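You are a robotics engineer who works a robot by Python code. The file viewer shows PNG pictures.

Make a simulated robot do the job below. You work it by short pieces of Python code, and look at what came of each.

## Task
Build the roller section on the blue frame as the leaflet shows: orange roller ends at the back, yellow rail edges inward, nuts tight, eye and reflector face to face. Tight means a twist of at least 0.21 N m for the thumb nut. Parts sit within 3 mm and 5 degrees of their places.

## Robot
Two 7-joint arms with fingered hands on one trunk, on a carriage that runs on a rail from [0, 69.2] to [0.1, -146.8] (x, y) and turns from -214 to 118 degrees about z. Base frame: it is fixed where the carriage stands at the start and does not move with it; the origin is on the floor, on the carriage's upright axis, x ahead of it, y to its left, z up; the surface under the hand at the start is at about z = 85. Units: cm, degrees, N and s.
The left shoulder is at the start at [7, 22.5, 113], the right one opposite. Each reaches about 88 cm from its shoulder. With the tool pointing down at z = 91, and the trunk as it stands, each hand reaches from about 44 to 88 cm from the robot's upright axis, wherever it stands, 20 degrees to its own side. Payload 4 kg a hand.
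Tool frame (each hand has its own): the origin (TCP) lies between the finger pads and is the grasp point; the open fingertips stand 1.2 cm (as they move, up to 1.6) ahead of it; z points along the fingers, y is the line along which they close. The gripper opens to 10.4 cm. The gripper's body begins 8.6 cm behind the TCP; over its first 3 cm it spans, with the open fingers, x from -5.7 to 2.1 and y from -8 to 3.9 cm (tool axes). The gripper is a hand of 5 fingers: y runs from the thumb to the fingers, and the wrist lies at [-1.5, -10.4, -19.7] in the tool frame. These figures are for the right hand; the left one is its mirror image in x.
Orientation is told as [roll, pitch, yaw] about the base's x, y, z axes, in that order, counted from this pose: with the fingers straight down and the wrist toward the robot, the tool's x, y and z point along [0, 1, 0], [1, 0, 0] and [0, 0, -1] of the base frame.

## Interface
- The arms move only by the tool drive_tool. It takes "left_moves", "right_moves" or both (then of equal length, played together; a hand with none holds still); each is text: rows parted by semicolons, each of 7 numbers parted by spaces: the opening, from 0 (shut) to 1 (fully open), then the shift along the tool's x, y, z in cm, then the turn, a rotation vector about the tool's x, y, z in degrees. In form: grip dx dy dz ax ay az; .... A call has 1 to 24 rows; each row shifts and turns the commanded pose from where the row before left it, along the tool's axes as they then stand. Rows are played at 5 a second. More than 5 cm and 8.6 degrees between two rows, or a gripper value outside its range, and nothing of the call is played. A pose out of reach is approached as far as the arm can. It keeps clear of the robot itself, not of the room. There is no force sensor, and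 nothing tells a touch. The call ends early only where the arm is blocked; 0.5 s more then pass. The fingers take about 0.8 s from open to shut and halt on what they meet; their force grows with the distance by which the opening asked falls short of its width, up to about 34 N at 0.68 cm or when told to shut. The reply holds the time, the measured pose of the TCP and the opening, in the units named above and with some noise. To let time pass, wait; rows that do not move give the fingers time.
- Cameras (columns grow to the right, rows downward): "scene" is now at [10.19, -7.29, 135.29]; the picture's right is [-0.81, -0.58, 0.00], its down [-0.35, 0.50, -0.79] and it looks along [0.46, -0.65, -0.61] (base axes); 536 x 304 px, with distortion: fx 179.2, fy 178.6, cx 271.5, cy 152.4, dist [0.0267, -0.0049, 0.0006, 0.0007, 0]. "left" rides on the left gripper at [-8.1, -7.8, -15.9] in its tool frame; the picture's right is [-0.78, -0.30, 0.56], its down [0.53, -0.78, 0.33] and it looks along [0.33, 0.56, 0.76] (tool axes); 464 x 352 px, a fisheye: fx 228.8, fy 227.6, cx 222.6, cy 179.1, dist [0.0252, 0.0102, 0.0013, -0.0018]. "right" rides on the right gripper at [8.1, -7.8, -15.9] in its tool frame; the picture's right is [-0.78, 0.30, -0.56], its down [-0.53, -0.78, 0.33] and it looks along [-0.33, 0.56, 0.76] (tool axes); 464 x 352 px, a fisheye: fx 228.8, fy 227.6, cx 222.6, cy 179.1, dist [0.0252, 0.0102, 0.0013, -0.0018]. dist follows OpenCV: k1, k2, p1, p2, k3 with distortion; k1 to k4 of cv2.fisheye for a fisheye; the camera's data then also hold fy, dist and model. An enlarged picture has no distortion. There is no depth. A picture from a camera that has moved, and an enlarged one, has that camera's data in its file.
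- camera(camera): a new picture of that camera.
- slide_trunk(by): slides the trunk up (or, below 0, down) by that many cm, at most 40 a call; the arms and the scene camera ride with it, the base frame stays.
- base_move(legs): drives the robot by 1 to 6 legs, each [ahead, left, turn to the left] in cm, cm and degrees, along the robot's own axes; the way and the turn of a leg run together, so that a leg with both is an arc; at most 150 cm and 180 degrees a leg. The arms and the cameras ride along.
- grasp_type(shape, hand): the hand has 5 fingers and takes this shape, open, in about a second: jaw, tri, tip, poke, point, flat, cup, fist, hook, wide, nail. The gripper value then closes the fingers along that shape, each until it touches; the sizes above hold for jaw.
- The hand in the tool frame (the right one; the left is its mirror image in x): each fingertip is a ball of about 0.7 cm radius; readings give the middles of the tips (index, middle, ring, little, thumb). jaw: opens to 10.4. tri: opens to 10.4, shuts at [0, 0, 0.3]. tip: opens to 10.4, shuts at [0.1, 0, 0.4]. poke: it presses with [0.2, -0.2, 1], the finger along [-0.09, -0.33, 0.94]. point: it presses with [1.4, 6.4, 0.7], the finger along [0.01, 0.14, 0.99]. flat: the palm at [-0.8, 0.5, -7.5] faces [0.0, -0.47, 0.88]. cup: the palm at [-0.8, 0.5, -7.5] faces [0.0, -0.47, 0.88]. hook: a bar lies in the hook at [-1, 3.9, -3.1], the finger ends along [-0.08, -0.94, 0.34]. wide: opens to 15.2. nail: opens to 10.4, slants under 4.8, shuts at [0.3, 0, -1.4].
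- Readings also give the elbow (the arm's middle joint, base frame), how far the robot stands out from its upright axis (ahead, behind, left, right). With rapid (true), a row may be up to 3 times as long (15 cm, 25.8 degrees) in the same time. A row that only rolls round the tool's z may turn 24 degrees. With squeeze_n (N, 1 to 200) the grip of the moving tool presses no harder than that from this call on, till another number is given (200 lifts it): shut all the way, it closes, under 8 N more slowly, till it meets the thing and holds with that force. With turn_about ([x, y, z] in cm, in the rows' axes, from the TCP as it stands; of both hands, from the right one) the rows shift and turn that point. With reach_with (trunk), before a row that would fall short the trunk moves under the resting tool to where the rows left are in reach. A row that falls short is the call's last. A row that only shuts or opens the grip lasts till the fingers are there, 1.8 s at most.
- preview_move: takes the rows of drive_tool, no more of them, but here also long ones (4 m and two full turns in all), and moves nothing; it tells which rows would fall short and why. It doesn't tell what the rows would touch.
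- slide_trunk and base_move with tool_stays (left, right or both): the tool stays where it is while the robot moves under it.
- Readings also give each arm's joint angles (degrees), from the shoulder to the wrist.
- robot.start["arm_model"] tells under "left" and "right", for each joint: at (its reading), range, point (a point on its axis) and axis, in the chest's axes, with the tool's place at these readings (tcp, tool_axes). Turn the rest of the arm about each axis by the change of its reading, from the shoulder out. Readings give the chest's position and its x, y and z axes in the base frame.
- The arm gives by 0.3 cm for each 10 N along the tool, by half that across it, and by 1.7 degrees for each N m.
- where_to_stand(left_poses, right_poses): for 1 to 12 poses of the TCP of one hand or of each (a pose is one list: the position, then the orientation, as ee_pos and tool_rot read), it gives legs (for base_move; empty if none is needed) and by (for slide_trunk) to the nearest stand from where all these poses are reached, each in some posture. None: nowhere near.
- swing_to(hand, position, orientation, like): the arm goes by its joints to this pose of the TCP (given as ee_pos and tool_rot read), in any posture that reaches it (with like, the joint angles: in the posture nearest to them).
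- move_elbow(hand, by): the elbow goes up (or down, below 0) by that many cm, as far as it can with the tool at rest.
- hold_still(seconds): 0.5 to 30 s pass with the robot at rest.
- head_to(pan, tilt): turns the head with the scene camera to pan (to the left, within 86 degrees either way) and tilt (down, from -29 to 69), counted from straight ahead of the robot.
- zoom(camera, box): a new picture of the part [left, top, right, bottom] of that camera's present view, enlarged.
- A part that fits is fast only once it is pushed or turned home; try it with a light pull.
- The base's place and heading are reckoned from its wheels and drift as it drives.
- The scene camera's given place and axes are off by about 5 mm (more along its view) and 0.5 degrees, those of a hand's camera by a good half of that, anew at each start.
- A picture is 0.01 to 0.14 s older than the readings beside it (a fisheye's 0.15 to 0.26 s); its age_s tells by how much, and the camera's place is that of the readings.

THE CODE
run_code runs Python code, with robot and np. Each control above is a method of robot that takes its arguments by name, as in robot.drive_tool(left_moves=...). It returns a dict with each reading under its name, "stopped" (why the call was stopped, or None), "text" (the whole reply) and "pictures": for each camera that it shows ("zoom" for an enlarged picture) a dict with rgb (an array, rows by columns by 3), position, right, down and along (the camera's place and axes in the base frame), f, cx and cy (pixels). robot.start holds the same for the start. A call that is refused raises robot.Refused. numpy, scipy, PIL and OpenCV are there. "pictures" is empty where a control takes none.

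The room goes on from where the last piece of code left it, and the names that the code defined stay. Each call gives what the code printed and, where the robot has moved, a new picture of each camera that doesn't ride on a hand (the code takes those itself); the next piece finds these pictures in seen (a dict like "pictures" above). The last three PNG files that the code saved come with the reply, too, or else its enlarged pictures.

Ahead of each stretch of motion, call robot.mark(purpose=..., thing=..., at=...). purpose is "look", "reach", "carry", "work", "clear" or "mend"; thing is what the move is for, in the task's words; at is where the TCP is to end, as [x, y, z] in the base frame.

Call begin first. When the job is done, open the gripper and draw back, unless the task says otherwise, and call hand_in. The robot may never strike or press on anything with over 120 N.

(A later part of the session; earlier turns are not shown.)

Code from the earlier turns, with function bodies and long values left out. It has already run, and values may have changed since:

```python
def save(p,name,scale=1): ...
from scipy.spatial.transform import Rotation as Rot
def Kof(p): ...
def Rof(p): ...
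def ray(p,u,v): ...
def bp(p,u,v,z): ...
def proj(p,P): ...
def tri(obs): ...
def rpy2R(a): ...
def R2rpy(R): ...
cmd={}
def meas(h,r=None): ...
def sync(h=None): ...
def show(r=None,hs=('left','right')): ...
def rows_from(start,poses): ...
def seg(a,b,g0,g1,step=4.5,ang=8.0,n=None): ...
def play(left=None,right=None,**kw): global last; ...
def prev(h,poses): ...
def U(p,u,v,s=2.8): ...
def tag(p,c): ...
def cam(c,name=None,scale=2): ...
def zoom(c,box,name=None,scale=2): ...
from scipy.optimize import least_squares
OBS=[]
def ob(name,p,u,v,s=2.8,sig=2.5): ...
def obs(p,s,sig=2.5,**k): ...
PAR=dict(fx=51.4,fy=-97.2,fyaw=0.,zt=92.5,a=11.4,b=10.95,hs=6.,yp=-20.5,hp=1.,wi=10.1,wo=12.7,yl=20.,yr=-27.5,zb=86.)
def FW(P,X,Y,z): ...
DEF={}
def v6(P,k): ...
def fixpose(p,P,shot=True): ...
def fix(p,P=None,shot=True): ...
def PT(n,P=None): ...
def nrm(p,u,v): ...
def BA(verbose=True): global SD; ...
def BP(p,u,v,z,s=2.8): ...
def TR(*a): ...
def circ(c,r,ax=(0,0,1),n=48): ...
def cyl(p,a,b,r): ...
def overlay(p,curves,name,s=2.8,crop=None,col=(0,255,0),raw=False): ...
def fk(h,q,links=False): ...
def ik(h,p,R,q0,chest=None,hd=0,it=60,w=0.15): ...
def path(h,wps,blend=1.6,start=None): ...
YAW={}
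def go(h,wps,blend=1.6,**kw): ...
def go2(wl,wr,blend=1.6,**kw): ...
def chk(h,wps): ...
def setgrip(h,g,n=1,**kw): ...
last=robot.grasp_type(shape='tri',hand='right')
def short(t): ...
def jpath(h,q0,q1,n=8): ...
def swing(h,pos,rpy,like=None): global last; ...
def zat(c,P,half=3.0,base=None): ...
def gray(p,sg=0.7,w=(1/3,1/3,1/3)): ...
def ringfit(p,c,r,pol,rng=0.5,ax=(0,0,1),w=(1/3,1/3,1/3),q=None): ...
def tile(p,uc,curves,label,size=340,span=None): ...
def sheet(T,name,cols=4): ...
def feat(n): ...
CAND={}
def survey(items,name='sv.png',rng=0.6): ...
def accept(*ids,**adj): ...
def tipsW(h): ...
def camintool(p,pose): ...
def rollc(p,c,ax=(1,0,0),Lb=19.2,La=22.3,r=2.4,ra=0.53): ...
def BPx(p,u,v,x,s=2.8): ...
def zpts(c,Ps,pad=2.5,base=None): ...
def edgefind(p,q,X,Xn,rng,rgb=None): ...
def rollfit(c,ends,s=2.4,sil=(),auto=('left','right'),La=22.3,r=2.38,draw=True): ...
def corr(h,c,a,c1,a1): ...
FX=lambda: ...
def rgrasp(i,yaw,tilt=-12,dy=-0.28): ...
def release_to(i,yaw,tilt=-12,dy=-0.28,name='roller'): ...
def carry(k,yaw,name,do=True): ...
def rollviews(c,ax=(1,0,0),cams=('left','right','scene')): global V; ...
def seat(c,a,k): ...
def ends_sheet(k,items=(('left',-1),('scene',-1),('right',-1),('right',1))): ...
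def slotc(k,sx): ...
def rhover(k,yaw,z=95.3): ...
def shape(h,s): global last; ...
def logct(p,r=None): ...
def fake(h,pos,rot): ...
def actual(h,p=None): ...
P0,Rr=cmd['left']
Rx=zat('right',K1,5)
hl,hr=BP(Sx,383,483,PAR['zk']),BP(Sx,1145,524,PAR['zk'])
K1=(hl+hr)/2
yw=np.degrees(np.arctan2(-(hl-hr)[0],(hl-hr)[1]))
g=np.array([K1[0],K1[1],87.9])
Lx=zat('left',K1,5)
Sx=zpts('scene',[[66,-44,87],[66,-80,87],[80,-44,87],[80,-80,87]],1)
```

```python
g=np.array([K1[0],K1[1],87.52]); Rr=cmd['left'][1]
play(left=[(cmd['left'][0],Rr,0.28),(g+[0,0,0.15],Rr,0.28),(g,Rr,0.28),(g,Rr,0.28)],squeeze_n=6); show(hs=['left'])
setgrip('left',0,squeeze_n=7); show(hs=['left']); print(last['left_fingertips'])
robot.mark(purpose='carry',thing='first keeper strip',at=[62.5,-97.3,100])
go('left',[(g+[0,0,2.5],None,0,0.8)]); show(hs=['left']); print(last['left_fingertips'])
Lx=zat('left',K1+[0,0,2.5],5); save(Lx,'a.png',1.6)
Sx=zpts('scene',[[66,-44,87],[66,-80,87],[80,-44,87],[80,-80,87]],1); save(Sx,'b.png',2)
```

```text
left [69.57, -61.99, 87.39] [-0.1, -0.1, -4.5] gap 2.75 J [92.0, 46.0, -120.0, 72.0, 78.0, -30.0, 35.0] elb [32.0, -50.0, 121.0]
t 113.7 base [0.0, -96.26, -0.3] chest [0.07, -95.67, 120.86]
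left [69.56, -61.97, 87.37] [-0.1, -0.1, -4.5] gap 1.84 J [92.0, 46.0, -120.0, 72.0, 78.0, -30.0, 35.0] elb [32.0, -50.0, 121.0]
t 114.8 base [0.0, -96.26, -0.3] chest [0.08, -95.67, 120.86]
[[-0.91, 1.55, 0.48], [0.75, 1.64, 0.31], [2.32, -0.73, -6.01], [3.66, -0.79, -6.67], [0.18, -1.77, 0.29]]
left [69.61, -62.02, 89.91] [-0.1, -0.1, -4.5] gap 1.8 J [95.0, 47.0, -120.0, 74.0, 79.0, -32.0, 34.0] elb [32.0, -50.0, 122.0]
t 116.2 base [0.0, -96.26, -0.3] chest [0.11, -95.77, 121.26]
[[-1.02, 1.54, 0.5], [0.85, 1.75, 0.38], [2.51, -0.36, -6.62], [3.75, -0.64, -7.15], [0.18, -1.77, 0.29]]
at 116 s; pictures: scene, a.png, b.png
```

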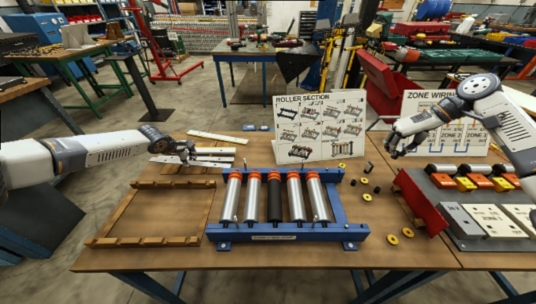

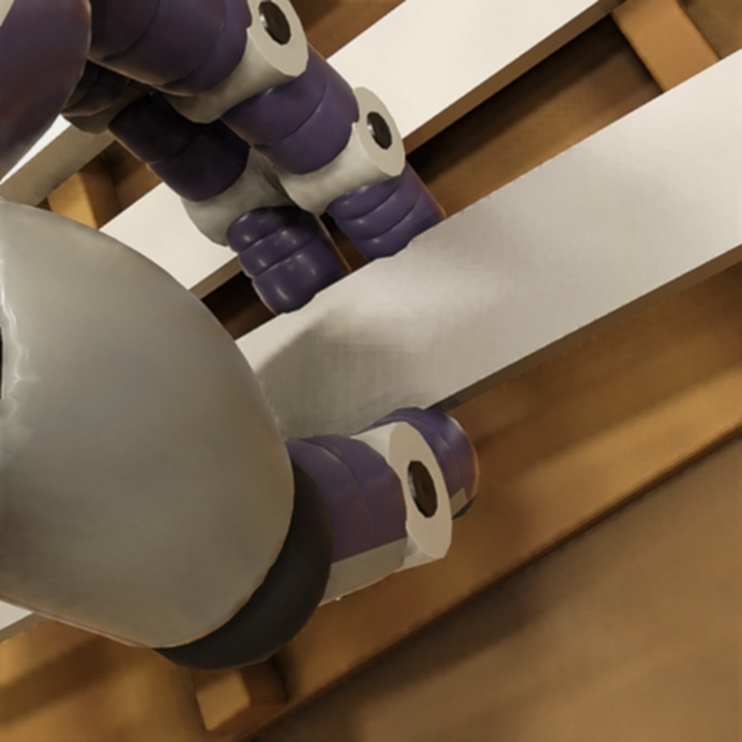

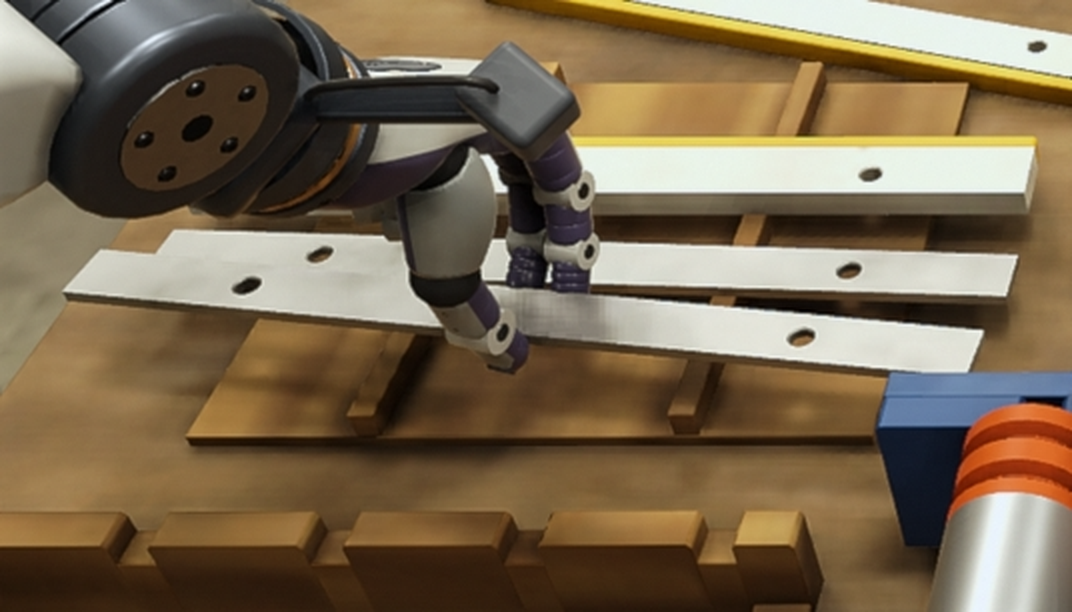

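```python
TB=FW(PAR,PAR['a'],0,0); TF=FW(PAR,-PAR['a'],0,0)
W=[([69.3,-63,102.5],None,0,2.8),([TB[0],TB[1],102.5],[0,0,3],0,3.5),([TB[0],TB[1],100.5],None,0,1.5)]
t=short(chk('left',W)); print(t)
if 'every row' in t: go('left',W); show(); print(last['left_fingertips'])
```

```text
every row is in reach
left [62.58, -97.29, 100.27] [0.2, 0.0, 2.7] gap 1.74 J [107.0, 12.0, -115.0, 88.0, 69.0, -64.0, 88.0] elb [40.0, -69.0, 130.0]
right [57.97, -136.17, 105.18] [0.1, 0.1, 80.3] gap 1.0 J [70.0, 54.0, -45.0, 63.0, 102.0, -100.0, -70.0] elb [27.0, -145.0, 115.0]
t 120.3 base [0.0, -96.26, -0.3] chest [-0.04, -95.78, 120.96]
[[-0.77, 1.72, 0.55], [0.86, 1.54, 0.34], [2.51, -0.36, -6.62], [3.75, -0.64, -7.15], [-0.09, -1.78, 0.27]]
at 120 s; pictures: scene
```

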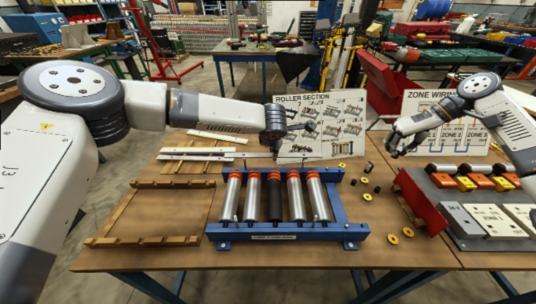

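```python
def barviews(sx,z,cams=('left','right','scene')):
    global V
    V={}
    for k,n in zip(cams,('a.png','b.png','c.png')):
        Ps=[FW(PAR,sx*PAR['a'],y,zz) for y in(-17.5,17.5 if k!='left' else 2) for zz in (z,z-5)]
        V[k]=zpts(k,Ps,2.5)
        overlay(V[k],[circ(FW(PAR,sx*PAR['a'],sy*PAR['b'],z),0.5) for sy in(1,-1)]+[circ(FW(PAR,sx*PAR['a'],sy*PAR['b'],PAR['zt']+PAR['hs']),0.3) for sy in(1,-1)],n,2)
barviews(1,100.3)
```

```text
at 120 s; pictures: a.png, b.png, c.png
```

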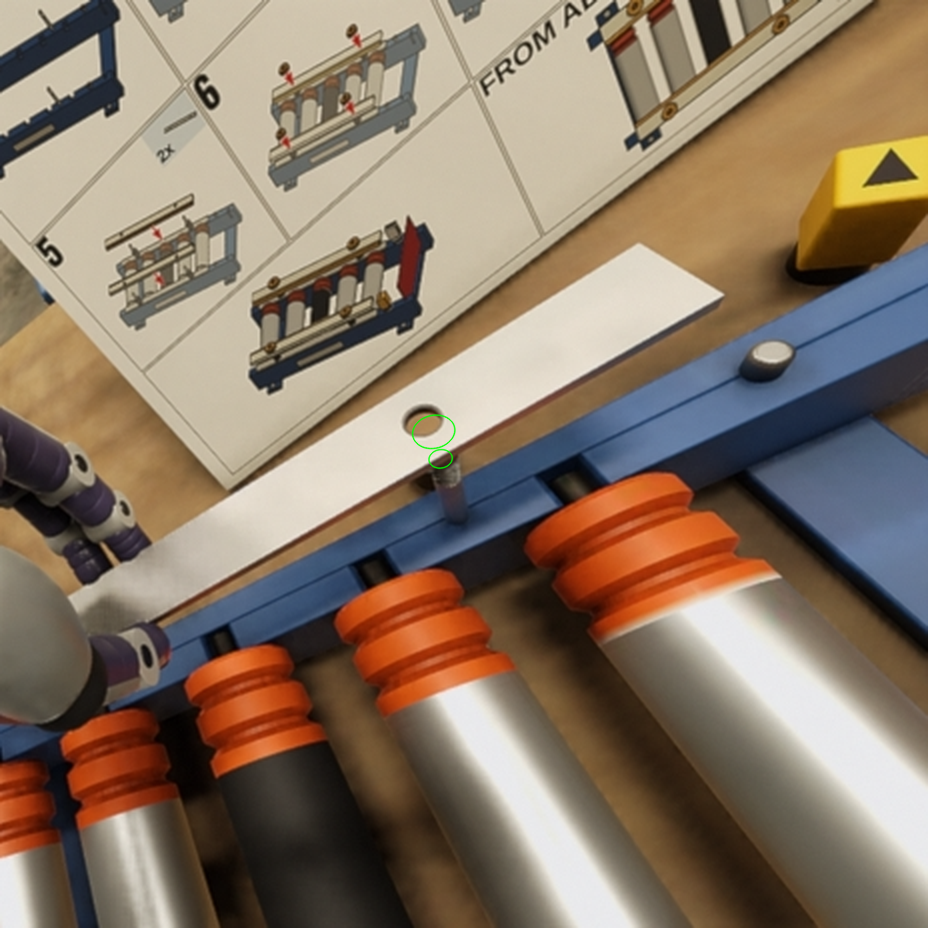

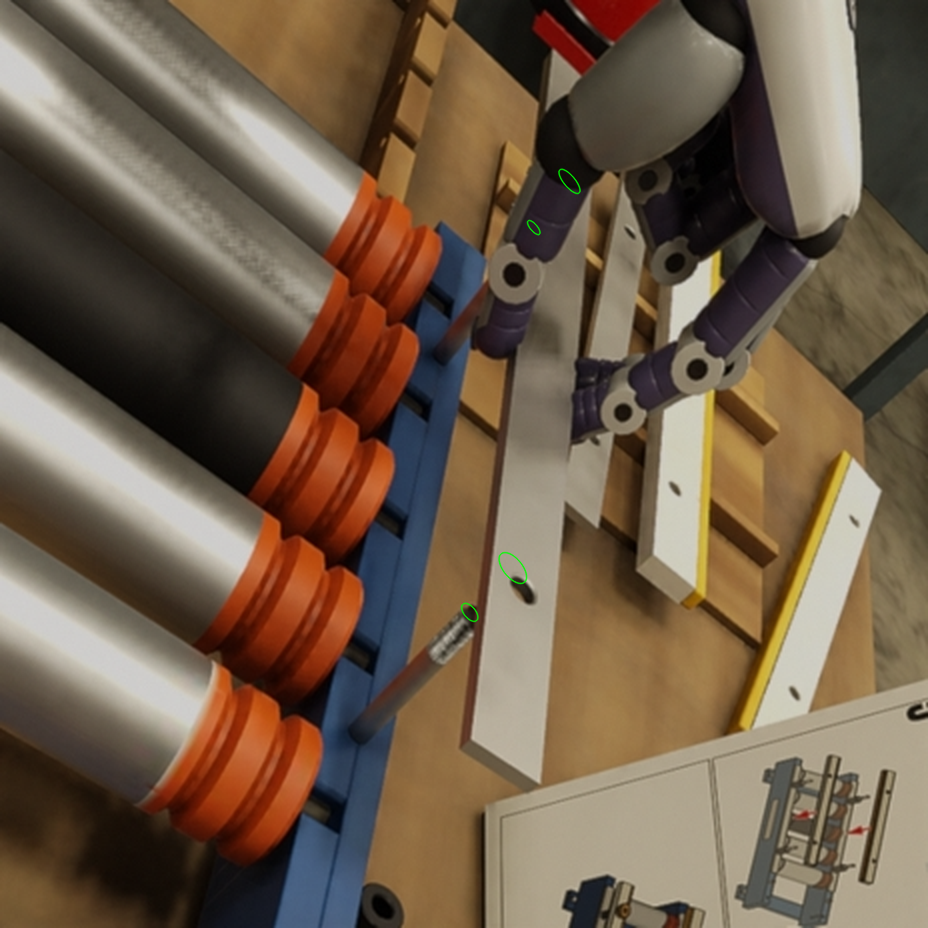

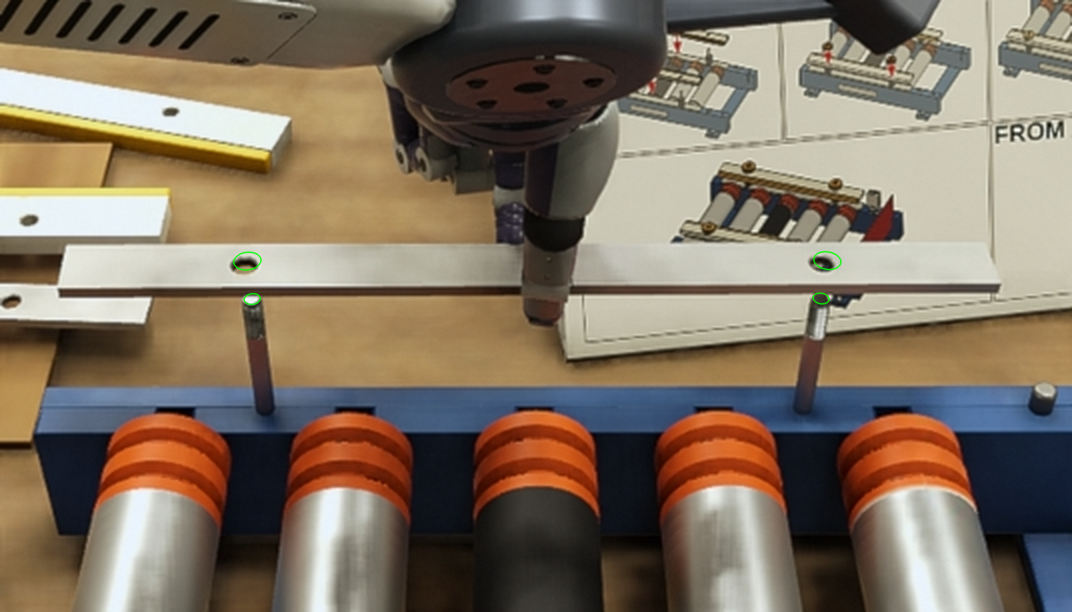

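```python
for fb,sx in (('F',-1),('B',1)):
    for lr,sy in (('L',1),('R',-1)): DEF['b'+fb+lr]=lambda P,sx=sx,sy=sy:FW(P,sx*P['a'],sy*P['b'],P['zt'])
BAR={'hL':(0,10.79,0),'hR':(0,-10.79,0),'LF':(-1.185,17.36,0),'LB':(1.185,17.36,0),'RF':(-1.185,-17.36,0),'RB':(1.185,-17.36,0)}
def barP(x,n): return x[:3]+Rot.from_euler('xyz',x[3:],degrees=True).apply(BAR[n] if isinstance(n,str) else n)
def barfit(O,x0):
    Rr=[(n,fix(p)['position'],ray(fix(p),u,v),w) for n,p,u,v,w in O]
    f=lambda x: np.concatenate([np.cross(barP(x,n)-o,d)/w for n,o,d,w in Rr]+[(x[3:5]-x0[3:5])/6])
    s=least_squares(f,np.array(x0,float),loss='soft_l1'); x=s.x
    print('res',[(n,O[i][1]['cam'][0],round(float(np.linalg.norm(np.cross(barP(x,n)-o,d))),2)) for i,(n,o,d,w) in enumerate(Rr)])
    print('bar',x,'holes',barP(x,'hL'),barP(x,'hR')); return x
def M(cn,s=2,w=0.05,**k): return [(n,V[cn],(u+.5)/s-.5,(v+.5)/s-.5,w) for n,(u,v) in k.items()]
def bartiles(x,items,frame={},rh=0.53):
    CAND.clear(); T=[]; ax=Rot.from_euler('xyz',x[3:],degrees=True).apply([0,0,1])
    for c in('left','right','scene'):
        b=cam(c)
        for n in items.get(c,[])+frame.get(c,[]):
            X=barP(x,n) if n in BAR else PT(n); p=zat(c,X,2.5,base=b)
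            if p is None: continue
            q=fix(p); px=np.linalg.norm(proj(q,X+Rof(q)[:,0])-proj(q,X)); i=len(T)
            if n[0]=='h': uc,C,s=ringfit(p,X,rh,-1,0.25,ax); Cs=[C]
            elif n in BAR:
                uc=proj(q,X)[0]; v=np.array(BAR[n]); Cs=[proj(q,np.array([barP(x,v-np.sign(v)*e*t) for t in np.linspace(0,1.2,13)])) for e in(np.array([1,0,0]),np.array([0,1,0]))]
            elif n[0]=='b' and n[1]!='o': uc=proj(q,X)[0]; Cs=[proj(q,circ(X,0.4,n=40))]
            else: r,pol=feat(n); uc,C,s=ringfit(p,X,r,pol,0.25); Cs=[C]
            CAND[i]=(n,p,uc,3.2*px); T.append(tile(p,uc,Cs,'%d %s %s'%(i,c[0],n),span=3.2*px))
    sheet(T,'sv.png')
def baraccept(x,*ids):
    O=[]
    for i in ids:
        d=(0,0)
        if isinstance(i,tuple): i,*d=i
        n,p,uc,span=CAND[i]
        if n in BAR: u=uc+np.array(d)*span/340; O.append((n,p,u[0],u[1],0.03))
        else: accept((i,*d))
    BA(False); return barfit(O,x)
obs(V['left'],2,2,pB=(771,353),bBR=(456,513)); obs(V['right'],2,2,sBR=(470,613),spB=(381,905),bBR=(360,733)); obs(V['scene'],2,2,sBL=(252,299),sBR=(821,299),pB=(1046,390))
BA(False)
x=barfit(M('left',hR=(423,420),RB=(639,243),RF=(725,296))+M('right',hR=(523,590),LF=(552,55))+M('scene',hL=(246,264),hR=(824,263),LB=(66,245),LF=(59,288),RB=(985,242),RF=(1000,284)),[62.5,-97.3,100,0,0,0])
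bartiles(x,{'left':['hR','RF'],'right':['hR','LF'],'scene':['hL','hR']},{'left':['pB','bBR'],'right':['sBR','bBL'],'scene':['sBL','sBR']})
```

```text
res [('hR', 'l', 0.03), ('RB', 'l', 0.06), ('RF', 'l', 0.11), ('hR', 'r', 0.09), ('LF', 'r', 0.11), ('hL', 's', 0.04), ('hR', 's', 0.1), ('LB', 's', 0.14), ('LF', 's', 0.07), ('RB', 's', 0.13), ('RF', 's', 0.1)]
bar [ 62.57 -97.28 100.09   1.7   -2.22   2.44] holes [ 62.1  -86.51 100.41] [  63.05 -108.06   99.77]
at 120 s; pictures: sv.png
```

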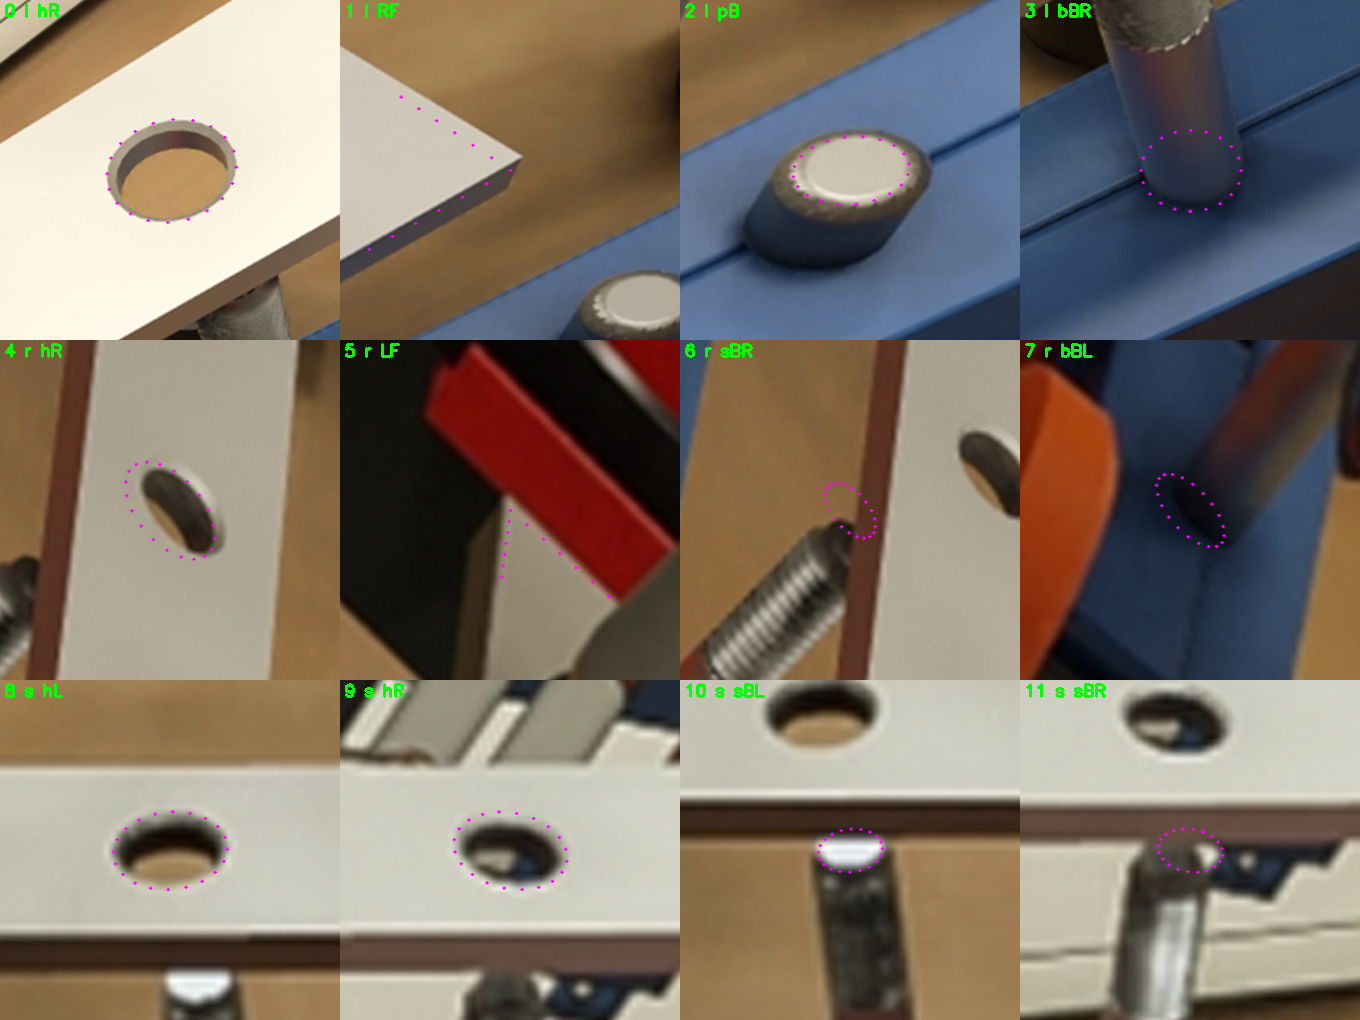

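```python
def setbar(xf,xb):
    BAR.update(LF=(xf,17.47,0),LB=(xb,17.47,0),RF=(xf,-17.47,0),RB=(xb,-17.47,0))
setbar(-1.2,1.2)
x=baraccept(x,0,(1,12,-13),2,(3,0,-2),(4,13,-2),(5,-3,-18),(7,10,-2),8,(9,0,3),(10,0,-2))
print(PT('sBL'),PT('sBR'))
```

```text
res [('hR', 'l', 0.03), ('RF', 'l', 0.02), ('hR', 'r', 0.03), ('LF', 'r', 0.01), ('hL', 's', 0.04), ('hR', 's', 0.15)]
bar [ 62.53 -97.27 100.12   1.66  -3.41   2.7 ] holes [ 62.   -86.5  100.43] [  63.06 -108.05   99.81]
[ 62.46 -86.51  98.37] [  62.48 -108.1    98.37]
at 120 s; pictures: none, as the robot has not moved
```

```python
def corr6(h,x,x1):
    D=(Rot.from_euler('xyz',x1[3:],degrees=True)*Rot.from_euler('xyz',x[3:],degrees=True).inv()).as_matrix()
    p,R=cmd[h]; r=R2rpy(D@R); r[2]+=360*np.round((YAW.get(h,0)-r[2])/360)
    return np.array(x1[:3])+D@(p-x[:3]),r
ZS=PAR['zt']+PAR['hs']
x1=np.r_[FW(PAR,PAR['a'],0,ZS+0.7),0,-1.5,PAR['fyaw']]
p,r=corr6('left',x,x1); print(p,r)
robot.mark(purpose='carry',thing='keeper strip onto the back studs',at=[62.5,-97.3,94.9])
go('left',[(p,r,None,0.4)],blend=1); show(hs=['left'])
```

```text
[ 62.4  -97.32  99.45] [-1.65  1.92  0.24]
left [62.42, -97.35, 99.21] [-1.5, 2.1, 0.4] gap 1.73 J [105.0, 13.0, -114.0, 87.0, 70.0, -62.0, 85.0] elb [40.0, -68.0, 129.0]
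t 121.7 base [0.0, -96.26, -0.3] chest [-0.02, -95.77, 120.96]
at 122 s; pictures: scene
```

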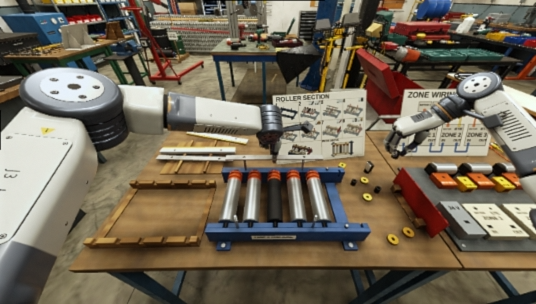

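```python
bartiles(x1,{'left':['hR','RF'],'right':['hR','LF'],'scene':['hL','hR']},{'left':['pB','bBR'],'right':['pB','bBL'],'scene':['bBL','bBR']})
```

```text
at 122 s; pictures: sv.png
```

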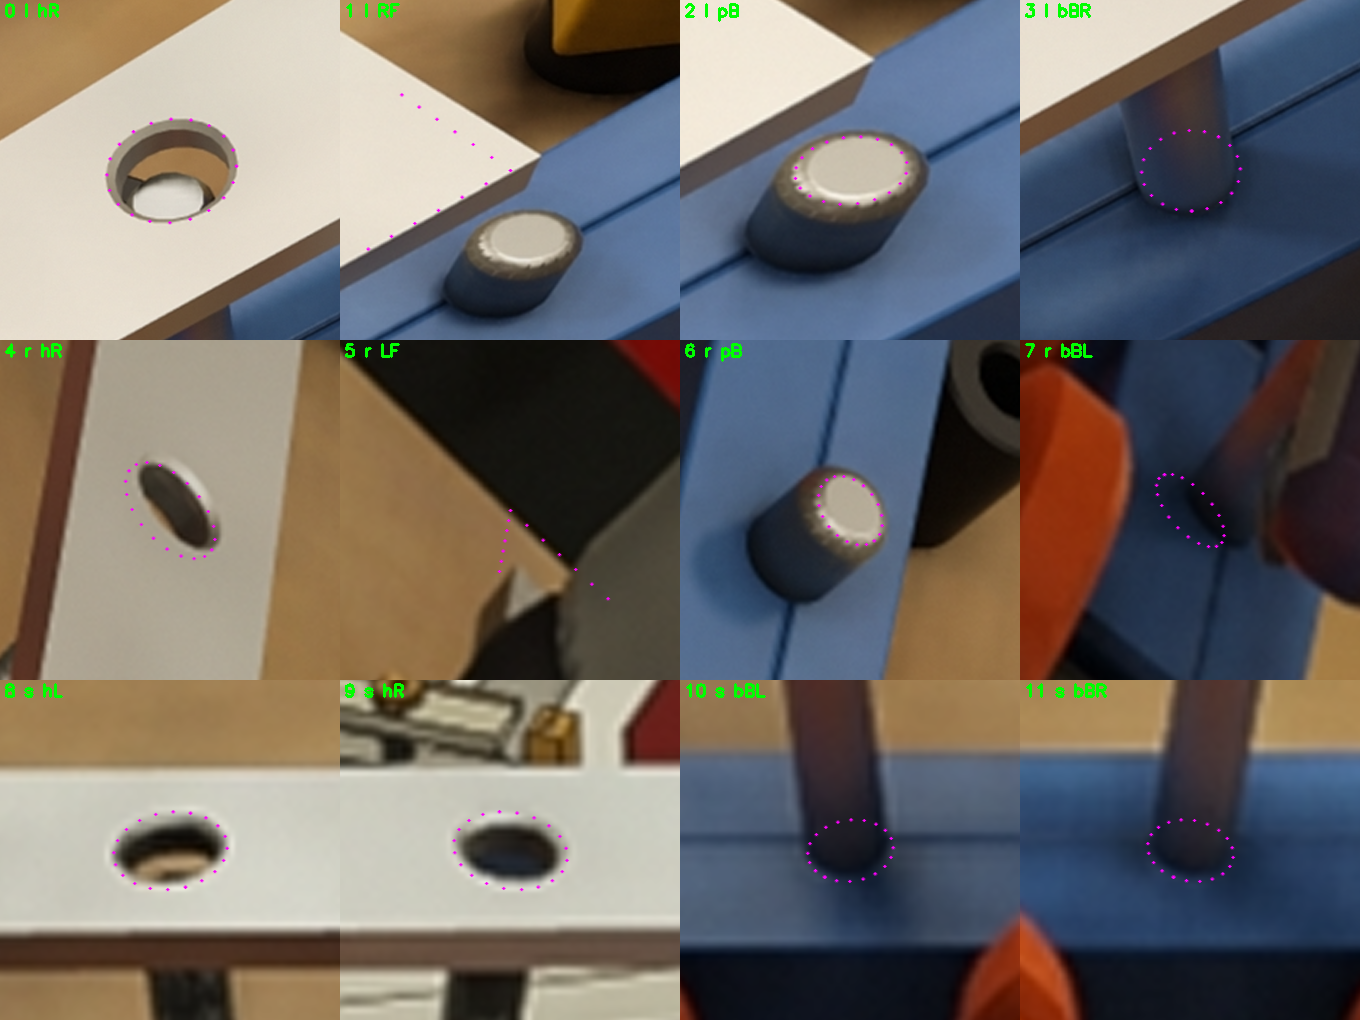

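```python
def extra(i,name,du,dv):
    n,p,uc,span=CAND[i]; u=uc+np.array([du,dv])*span/340; OBS.append((name,p,u[0],u[1],max(0.5,span/3.2*0.015)))
extra(0,'sBR',-2,29)
x=baraccept(x1,0,(1,33,-15),2,(3,-3,-1),(4,10,-6),(5,6,52),6,(7,24,-2),(8,0,-1),(9,0,1),(10,-2,-4),(11,0,-3))
print(PT('sBL'),PT('sBR'))
```

```text
res [('hR', 'l', 0.01), ('RF', 'l', 0.04), ('hR', 'r', 0.02), ('LF', 'r', 0.01), ('hL', 's', 0.05), ('hR', 's', 0.14)]
bar [ 62.45 -97.28  99.04  -1.5    0.84  -0.6 ] holes [ 62.56 -86.5   98.76] [  62.34 -108.07   99.32]
[ 62.47 -86.5   98.35] [  62.49 -108.1    98.35]
at 122 s; pictures: none, as the robot has not moved
```

```python
go('left',[(cmd['left'][0]+[0.02,0,-0.9],[-1.0,1.9,0.45],None,0.3)],blend=1); show(hs=['left']); print(last['left_fingertips'])
def holesheet(sx,z,items=(('left',-1),('right',-1),('scene',1),('scene',-1)),span=4):
    T=[]
    for cn,sy in items:
        X=FW(PAR,sx*PAR['a'],sy*PAR['b'],z); p=zat(cn,X,3)
        if p is None: continue
        q=fix(p); px=np.linalg.norm(proj(q,X+Rof(q)[:,0])-proj(q,X))
        T.append(tile(p,proj(q,X)[0],[],cn+(' L' if sy>0 else ' R'),span=span*px))
    sheet(T,'sv.png')
holesheet(1,98.2)
```

```text
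left [62.57, -97.29, 98.51] [-1.0, 2.0, 0.5] gap 1.7 J [105.0, 12.0, -114.0, 87.0, 69.0, -61.0, 85.0] elb [40.0, -68.0, 129.0]
t 123.0 base [0.0, -96.26, -0.3] chest [-0.03, -95.78, 120.96]
[[-0.77, 1.72, 0.55], [0.72, 1.71, 0.37], [2.51, -0.36, -6.62], [3.75, -0.64, -7.15], [0.1, -1.81, 0.31]]
at 123 s; pictures: scene, sv.png
```

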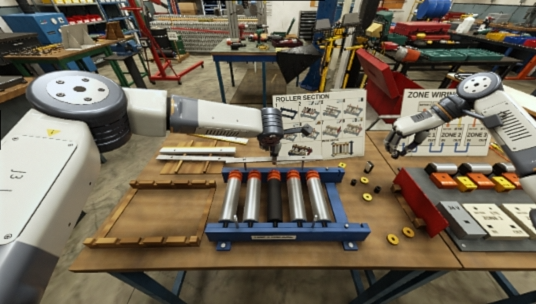

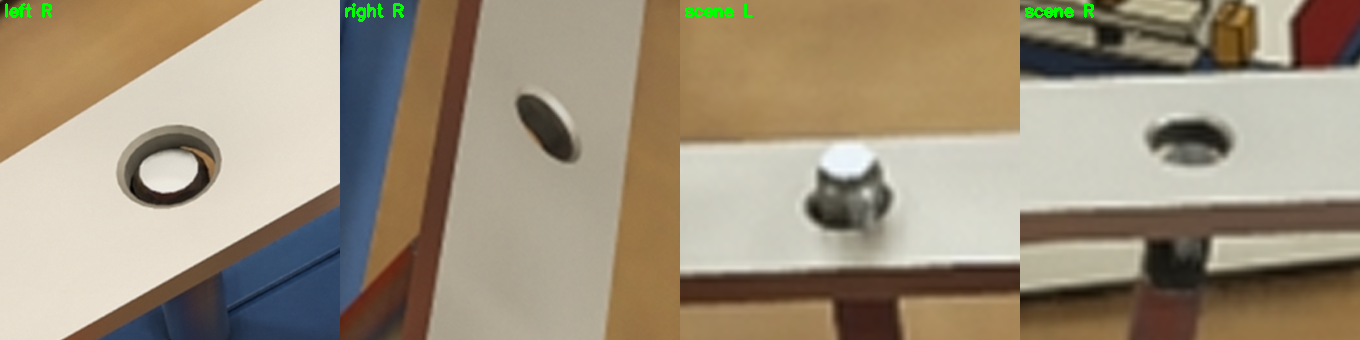

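```python
go('left',[(cmd['left'][0]+[0.03,0,-0.7],[1.2,1.9,0.7],None,0.25)],blend=1); show(hs=['left']); print(last['left_fingertips'])
holesheet(1,97.6)
```

```text
left [62.55, -97.24, 97.9] [1.0, 2.0, 0.7] gap 1.67 J [105.0, 11.0, -116.0, 86.0, 70.0, -62.0, 85.0] elb [40.0, -69.0, 129.0]
t 124.1 base [0.0, -96.26, -0.3] chest [-0.03, -95.79, 120.98]
[[-0.77, 1.72, 0.55], [0.72, 1.71, 0.37], [2.51, -0.36, -6.62], [3.75, -0.64, -7.15], [0.1, -1.81, 0.31]]
at 124 s; pictures: scene, sv.png
```

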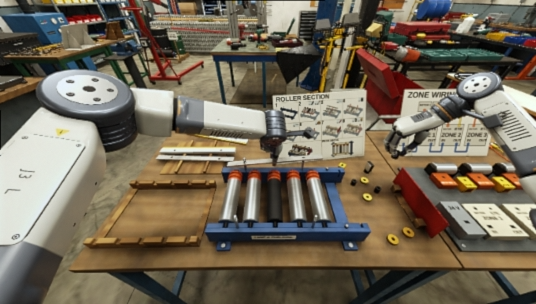

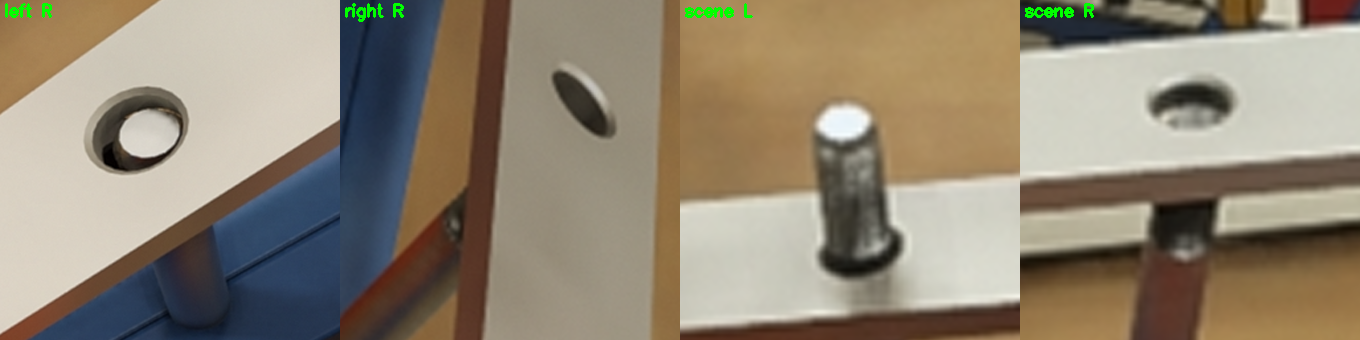

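```python
def about(h,piv,rv,shift=(0,0,0)):
    D=Rot.from_rotvec(np.radians(rv)).as_matrix(); p,R=cmd[h]; r=R2rpy(D@R); r[2]+=360*np.round((YAW.get(h,0)-r[2])/360)
    return np.array(piv)+D@(p-np.array(piv))+np.array(shift),r
p,r=about('left',PT('sBR'),[4.6,0,0],[0,-0.13,0]); print(p,r)
robot.mark(purpose='mend',thing='keeper strip onto the back studs',at=list(p))
go('left',[(p,r,None,0.18)],blend=1); show(hs=['left']); print(last['left_fingertips'])
holesheet(1,98.2)
```

```text
[ 62.45 -97.45  98.72] [5.8  1.84 0.85]
left [62.42, -97.57, 98.57] [5.6, 1.8, 1.0] gap 1.67 J [106.0, 8.0, -116.0, 84.0, 71.0, -66.0, 83.0] elb [40.0, -71.0, 129.0]
t 125.4 base [0.0, -96.26, -0.3] chest [-0.02, -95.75, 120.98]
[[-0.77, 1.72, 0.55], [0.72, 1.71, 0.37], [2.51, -0.36, -6.62], [3.75, -0.64, -7.15], [0.1, -1.81, 0.31]]
at 125 s; pictures: scene, sv.png
```

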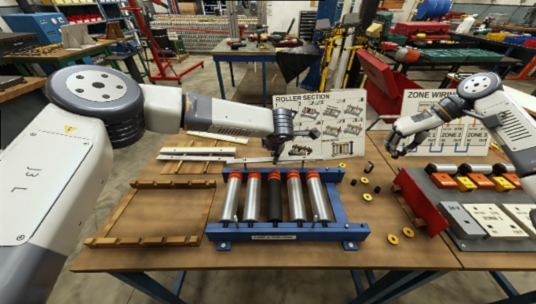

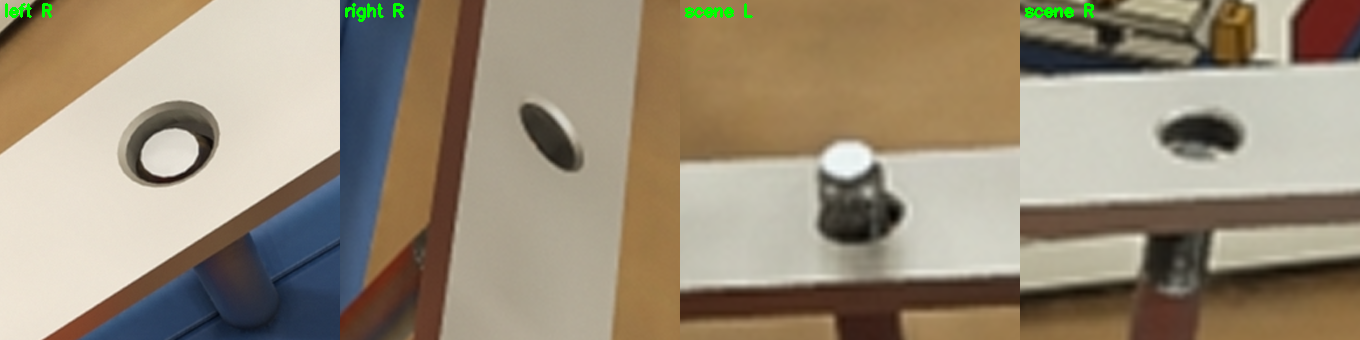

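```python
p,r=about('left',PT('sBL')-[0,0,0.8],[2.8,0,0],[0.02,0.02,0]); print(p,r)
go('left',[(p,r,None,0.14)],blend=1); show(hs=['left']); print(last['left_fingertips'])
holesheet(1,98.0)
```

```text
[ 62.47 -97.47  98.18] [8.6  1.79 0.94]
left [62.49, -97.44, 98.09] [8.4, 1.7, 1.0] gap 1.7 J [106.0, 6.0, -117.0, 82.0, 71.0, -68.0, 82.0] elb [40.0, -72.0, 129.0]
t 126.7 base [0.0, -96.26, -0.3] chest [-0.03, -95.78, 120.98]
[[-0.77, 1.72, 0.55], [0.72, 1.71, 0.37], [2.51, -0.36, -6.62], [3.75, -0.64, -7.15], [0.1, -1.81, 0.31]]
at 127 s; pictures: scene, sv.png
```

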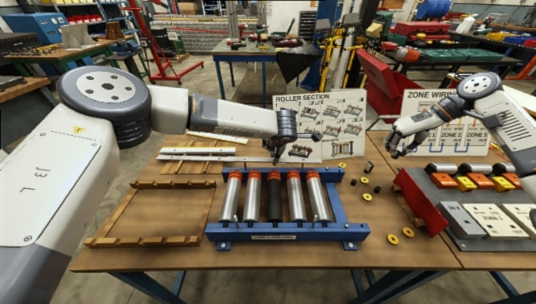

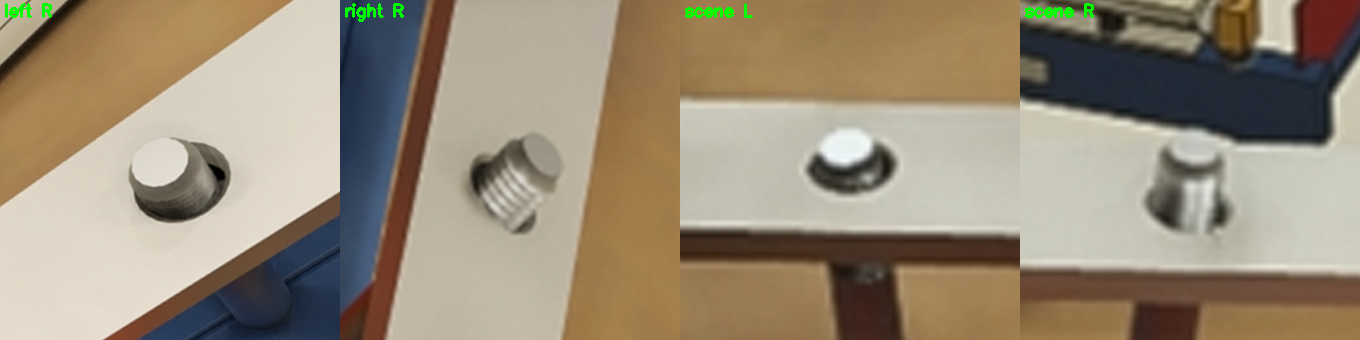

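```python
p=cmd['left'][0].copy(); p[1]+=0.06; p[2]=95.2
robot.mark(purpose='carry',thing='keeper strip onto the back studs',at=list(p))
go('left',[(p,[6.8,1.8,0.9],None,0.5)],blend=1); show(hs=['left']); print(last['left_fingertips'])
holesheet(1,95.0)
```

```text
left [62.54, -97.45, 95.32] [6.9, 1.8, 1.0] gap 1.7 J [102.0, 6.0, -118.0, 82.0, 68.0, -66.0, 84.0] elb [41.0, -72.0, 128.0]
t 128.3 base [0.0, -96.26, -0.3] chest [-0.08, -95.78, 120.99]
[[-0.77, 1.72, 0.55], [0.72, 1.71, 0.37], [2.51, -0.36, -6.62], [3.75, -0.64, -7.15], [0.1, -1.81, 0.31]]
at 128 s; pictures: scene, sv.png
```

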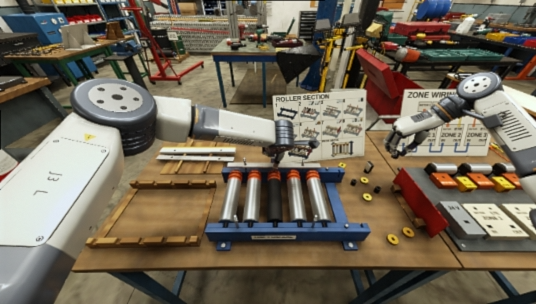

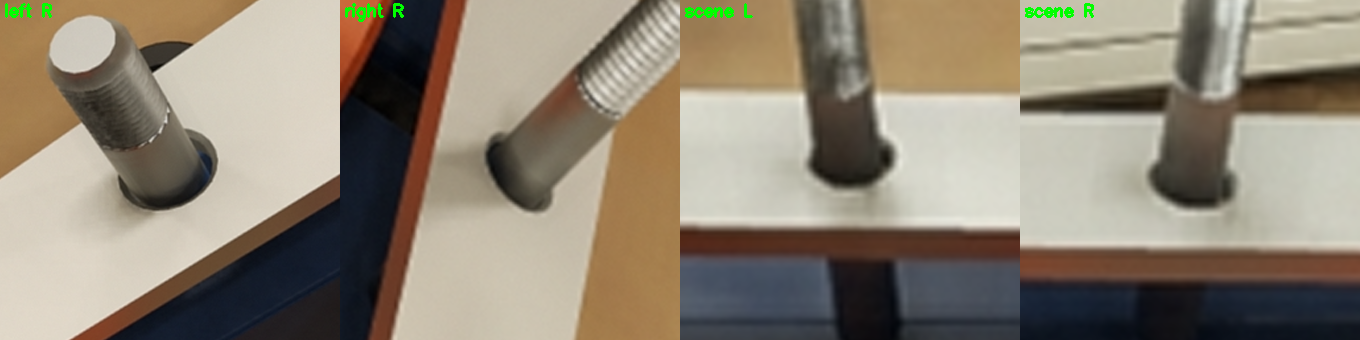

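```python
robot.mark(purpose='clear',thing='first keeper strip',at=list(cmd['left'][0]+[0,0,6]))
setgrip('left',0.3); show(hs=['left'])
def BPy(p,u,v,y,s=2.8):
    q=fix(p); w=ray(q,(u+0.5)/s-0.5,(v+0.5)/s-0.5); return q['position']+w*(y-q['position'][1])/w[1]
for n,(u,v,y) in dict(dip=(527,590,-63.75),pip=(598,540,-63.75),mpip=(632,538,-62.0),thumb=(384,412,-62.95),tip=(478,590,-63.05)).items(): print(n,BPy(Rx,u,v,y,2)-[69.2,-62.05,87.2])
hl,hr=BP(Sx,320,253,PAR['zk'],2),BP(Sx,848,270,PAR['zk'],2); K2=(hl+hr)/2; yw=np.degrees(np.arctan2(-(hl-hr)[0],(hl-hr)[1])); print(hl,hr,K2,yw)
holesheet(1,92.7)
```

```text
left [62.59, -97.35, 95.16] [6.9, 1.9, 1.2] gap 3.44 J [102.0, 6.0, -118.0, 82.0, 68.0, -66.0, 84.0] elb [41.0, -72.0, 127.0]
t 129.7 base [0.0, -96.26, -0.3] chest [-0.06, -95.78, 120.98]
dip [ 3.37 -1.7   0.79]
pip [ 4.05 -1.7   3.23]
mpip [5.37 0.05 3.25]
thumb [-3.22 -0.9   1.52]
tip [ 2.38 -1.   -0.47]
[ 75.47 -51.18  87.14] [ 74.45 -72.72  87.14] [ 74.96 -61.95  87.14] -2.709764618606113
at 130 s; pictures: scene, sv.png
```

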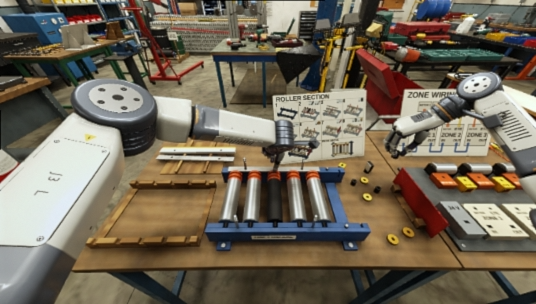

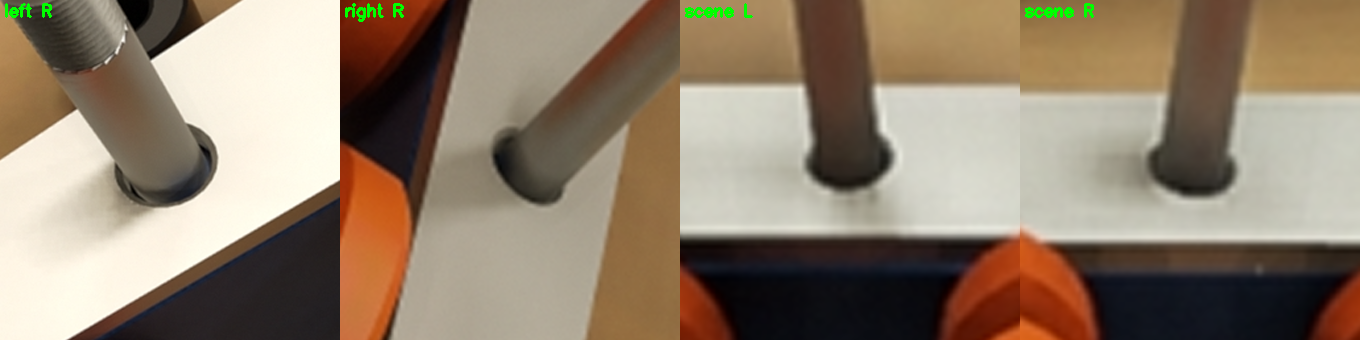

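```python
p0=cmd['left'][0].copy()
g=np.array([72.45,K2[1]+0.1,87.58])
robot.mark(purpose='reach',thing='second keeper strip',at=list(g))
W=[(p0+[0,0,5],None,0.35,2.5),(p0+[0,2,7],[3,0,0],0.45,3),([g[0],g[1],98],[0,0,-2],0.75),(g+[0,0,2.6],None,0.75,3)]
print(short(chk('left',W))); go('left',W); show(hs=['left']); print(tipsW('left'))
Rx=zat('right',np.array([75,-62,89.]),6); save(Rx,'a.png',2)
Lx=zat('left',np.array([75,-63,88.]),6); save(Lx,'b.png',1.6)
```

```text
every row is in reach
left [72.55, -61.91, 90.27] [0.1, 0.0, -2.0] gap 7.72 J [93.0, 43.0, -117.0, 66.0, 84.0, -34.0, 31.0] elb [33.0, -52.0, 121.0]
t 133.4 base [0.0, -96.26, -0.3] chest [-0.05, -95.8, 121.01]
[[ 77.05 -62.99  89.84]
 [ 77.11 -61.15  89.89]
 [ 71.96 -59.48  95.89]
 [ 71.88 -58.34  96.46]
 [ 67.79 -61.81  90.  ]]
at 133 s; pictures: scene, a.png, b.png
```

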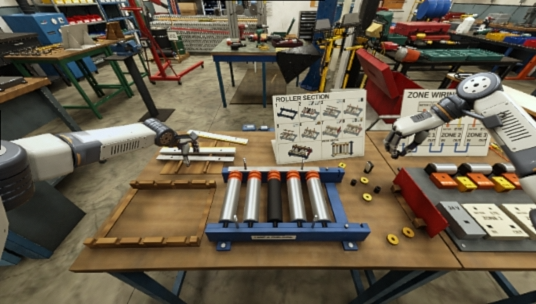

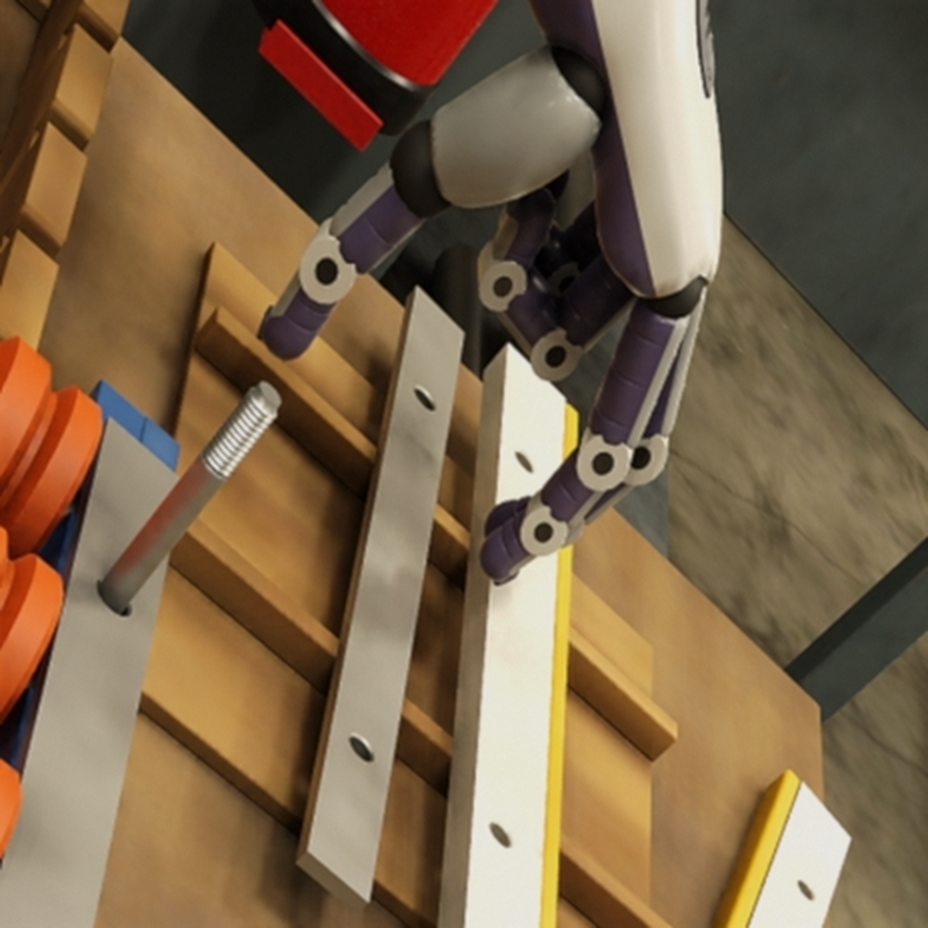

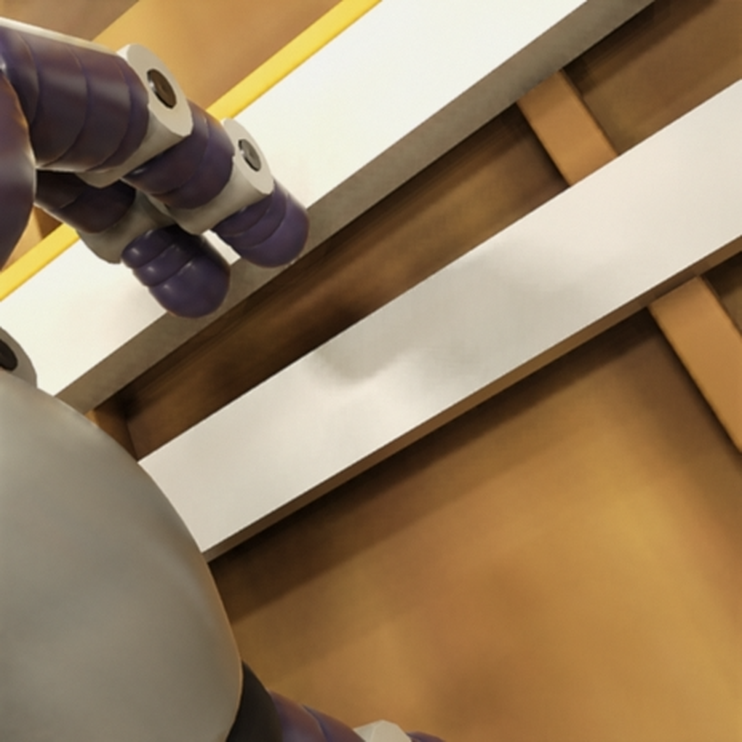

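```python
g[2]=87.5
go('left',[(g,None,0.75,1.0)],blend=1); show(hs=['left']); print(tipsW('left')[[0,1,4]])
P0,Rr=cmd['left']
play(left=[(P0,Rr,g_) for g_ in (0.68,0.6,0.52,0.44,0.37,0.3,0.27)],squeeze_n=7); print(last['left_fingertips'])
Sx=zpts('scene',[[66,-44,87],[66,-80,87],[80,-44,87],[80,-80,87]],1); save(Sx,'b.png',2)
Lx=zat('left',np.array([73,-62,87.]),5); save(Lx,'a.png',1.5)
```

```text
left [72.69, -61.84, 87.76] [0.0, -0.4, -2.0] gap 7.71 J [90.0, 42.0, -117.0, 64.0, 82.0, -31.0, 31.0] elb [34.0, -52.0, 120.0]
t 134.5 base [0.0, -96.26, -0.3] chest [-0.08, -95.8, 121.07]
[[ 77.19 -62.92  87.36]
 [ 77.39 -61.24  87.33]
 [ 67.93 -61.74  87.46]]
[[-0.85, 2.04, 0.4], [0.88, 2.13, 0.41], [2.46, -0.7, -5.73], [3.63, -0.79, -6.4], [0.0, -1.74, 0.25]]
at 138 s; pictures: scene, b.png, a.png
```

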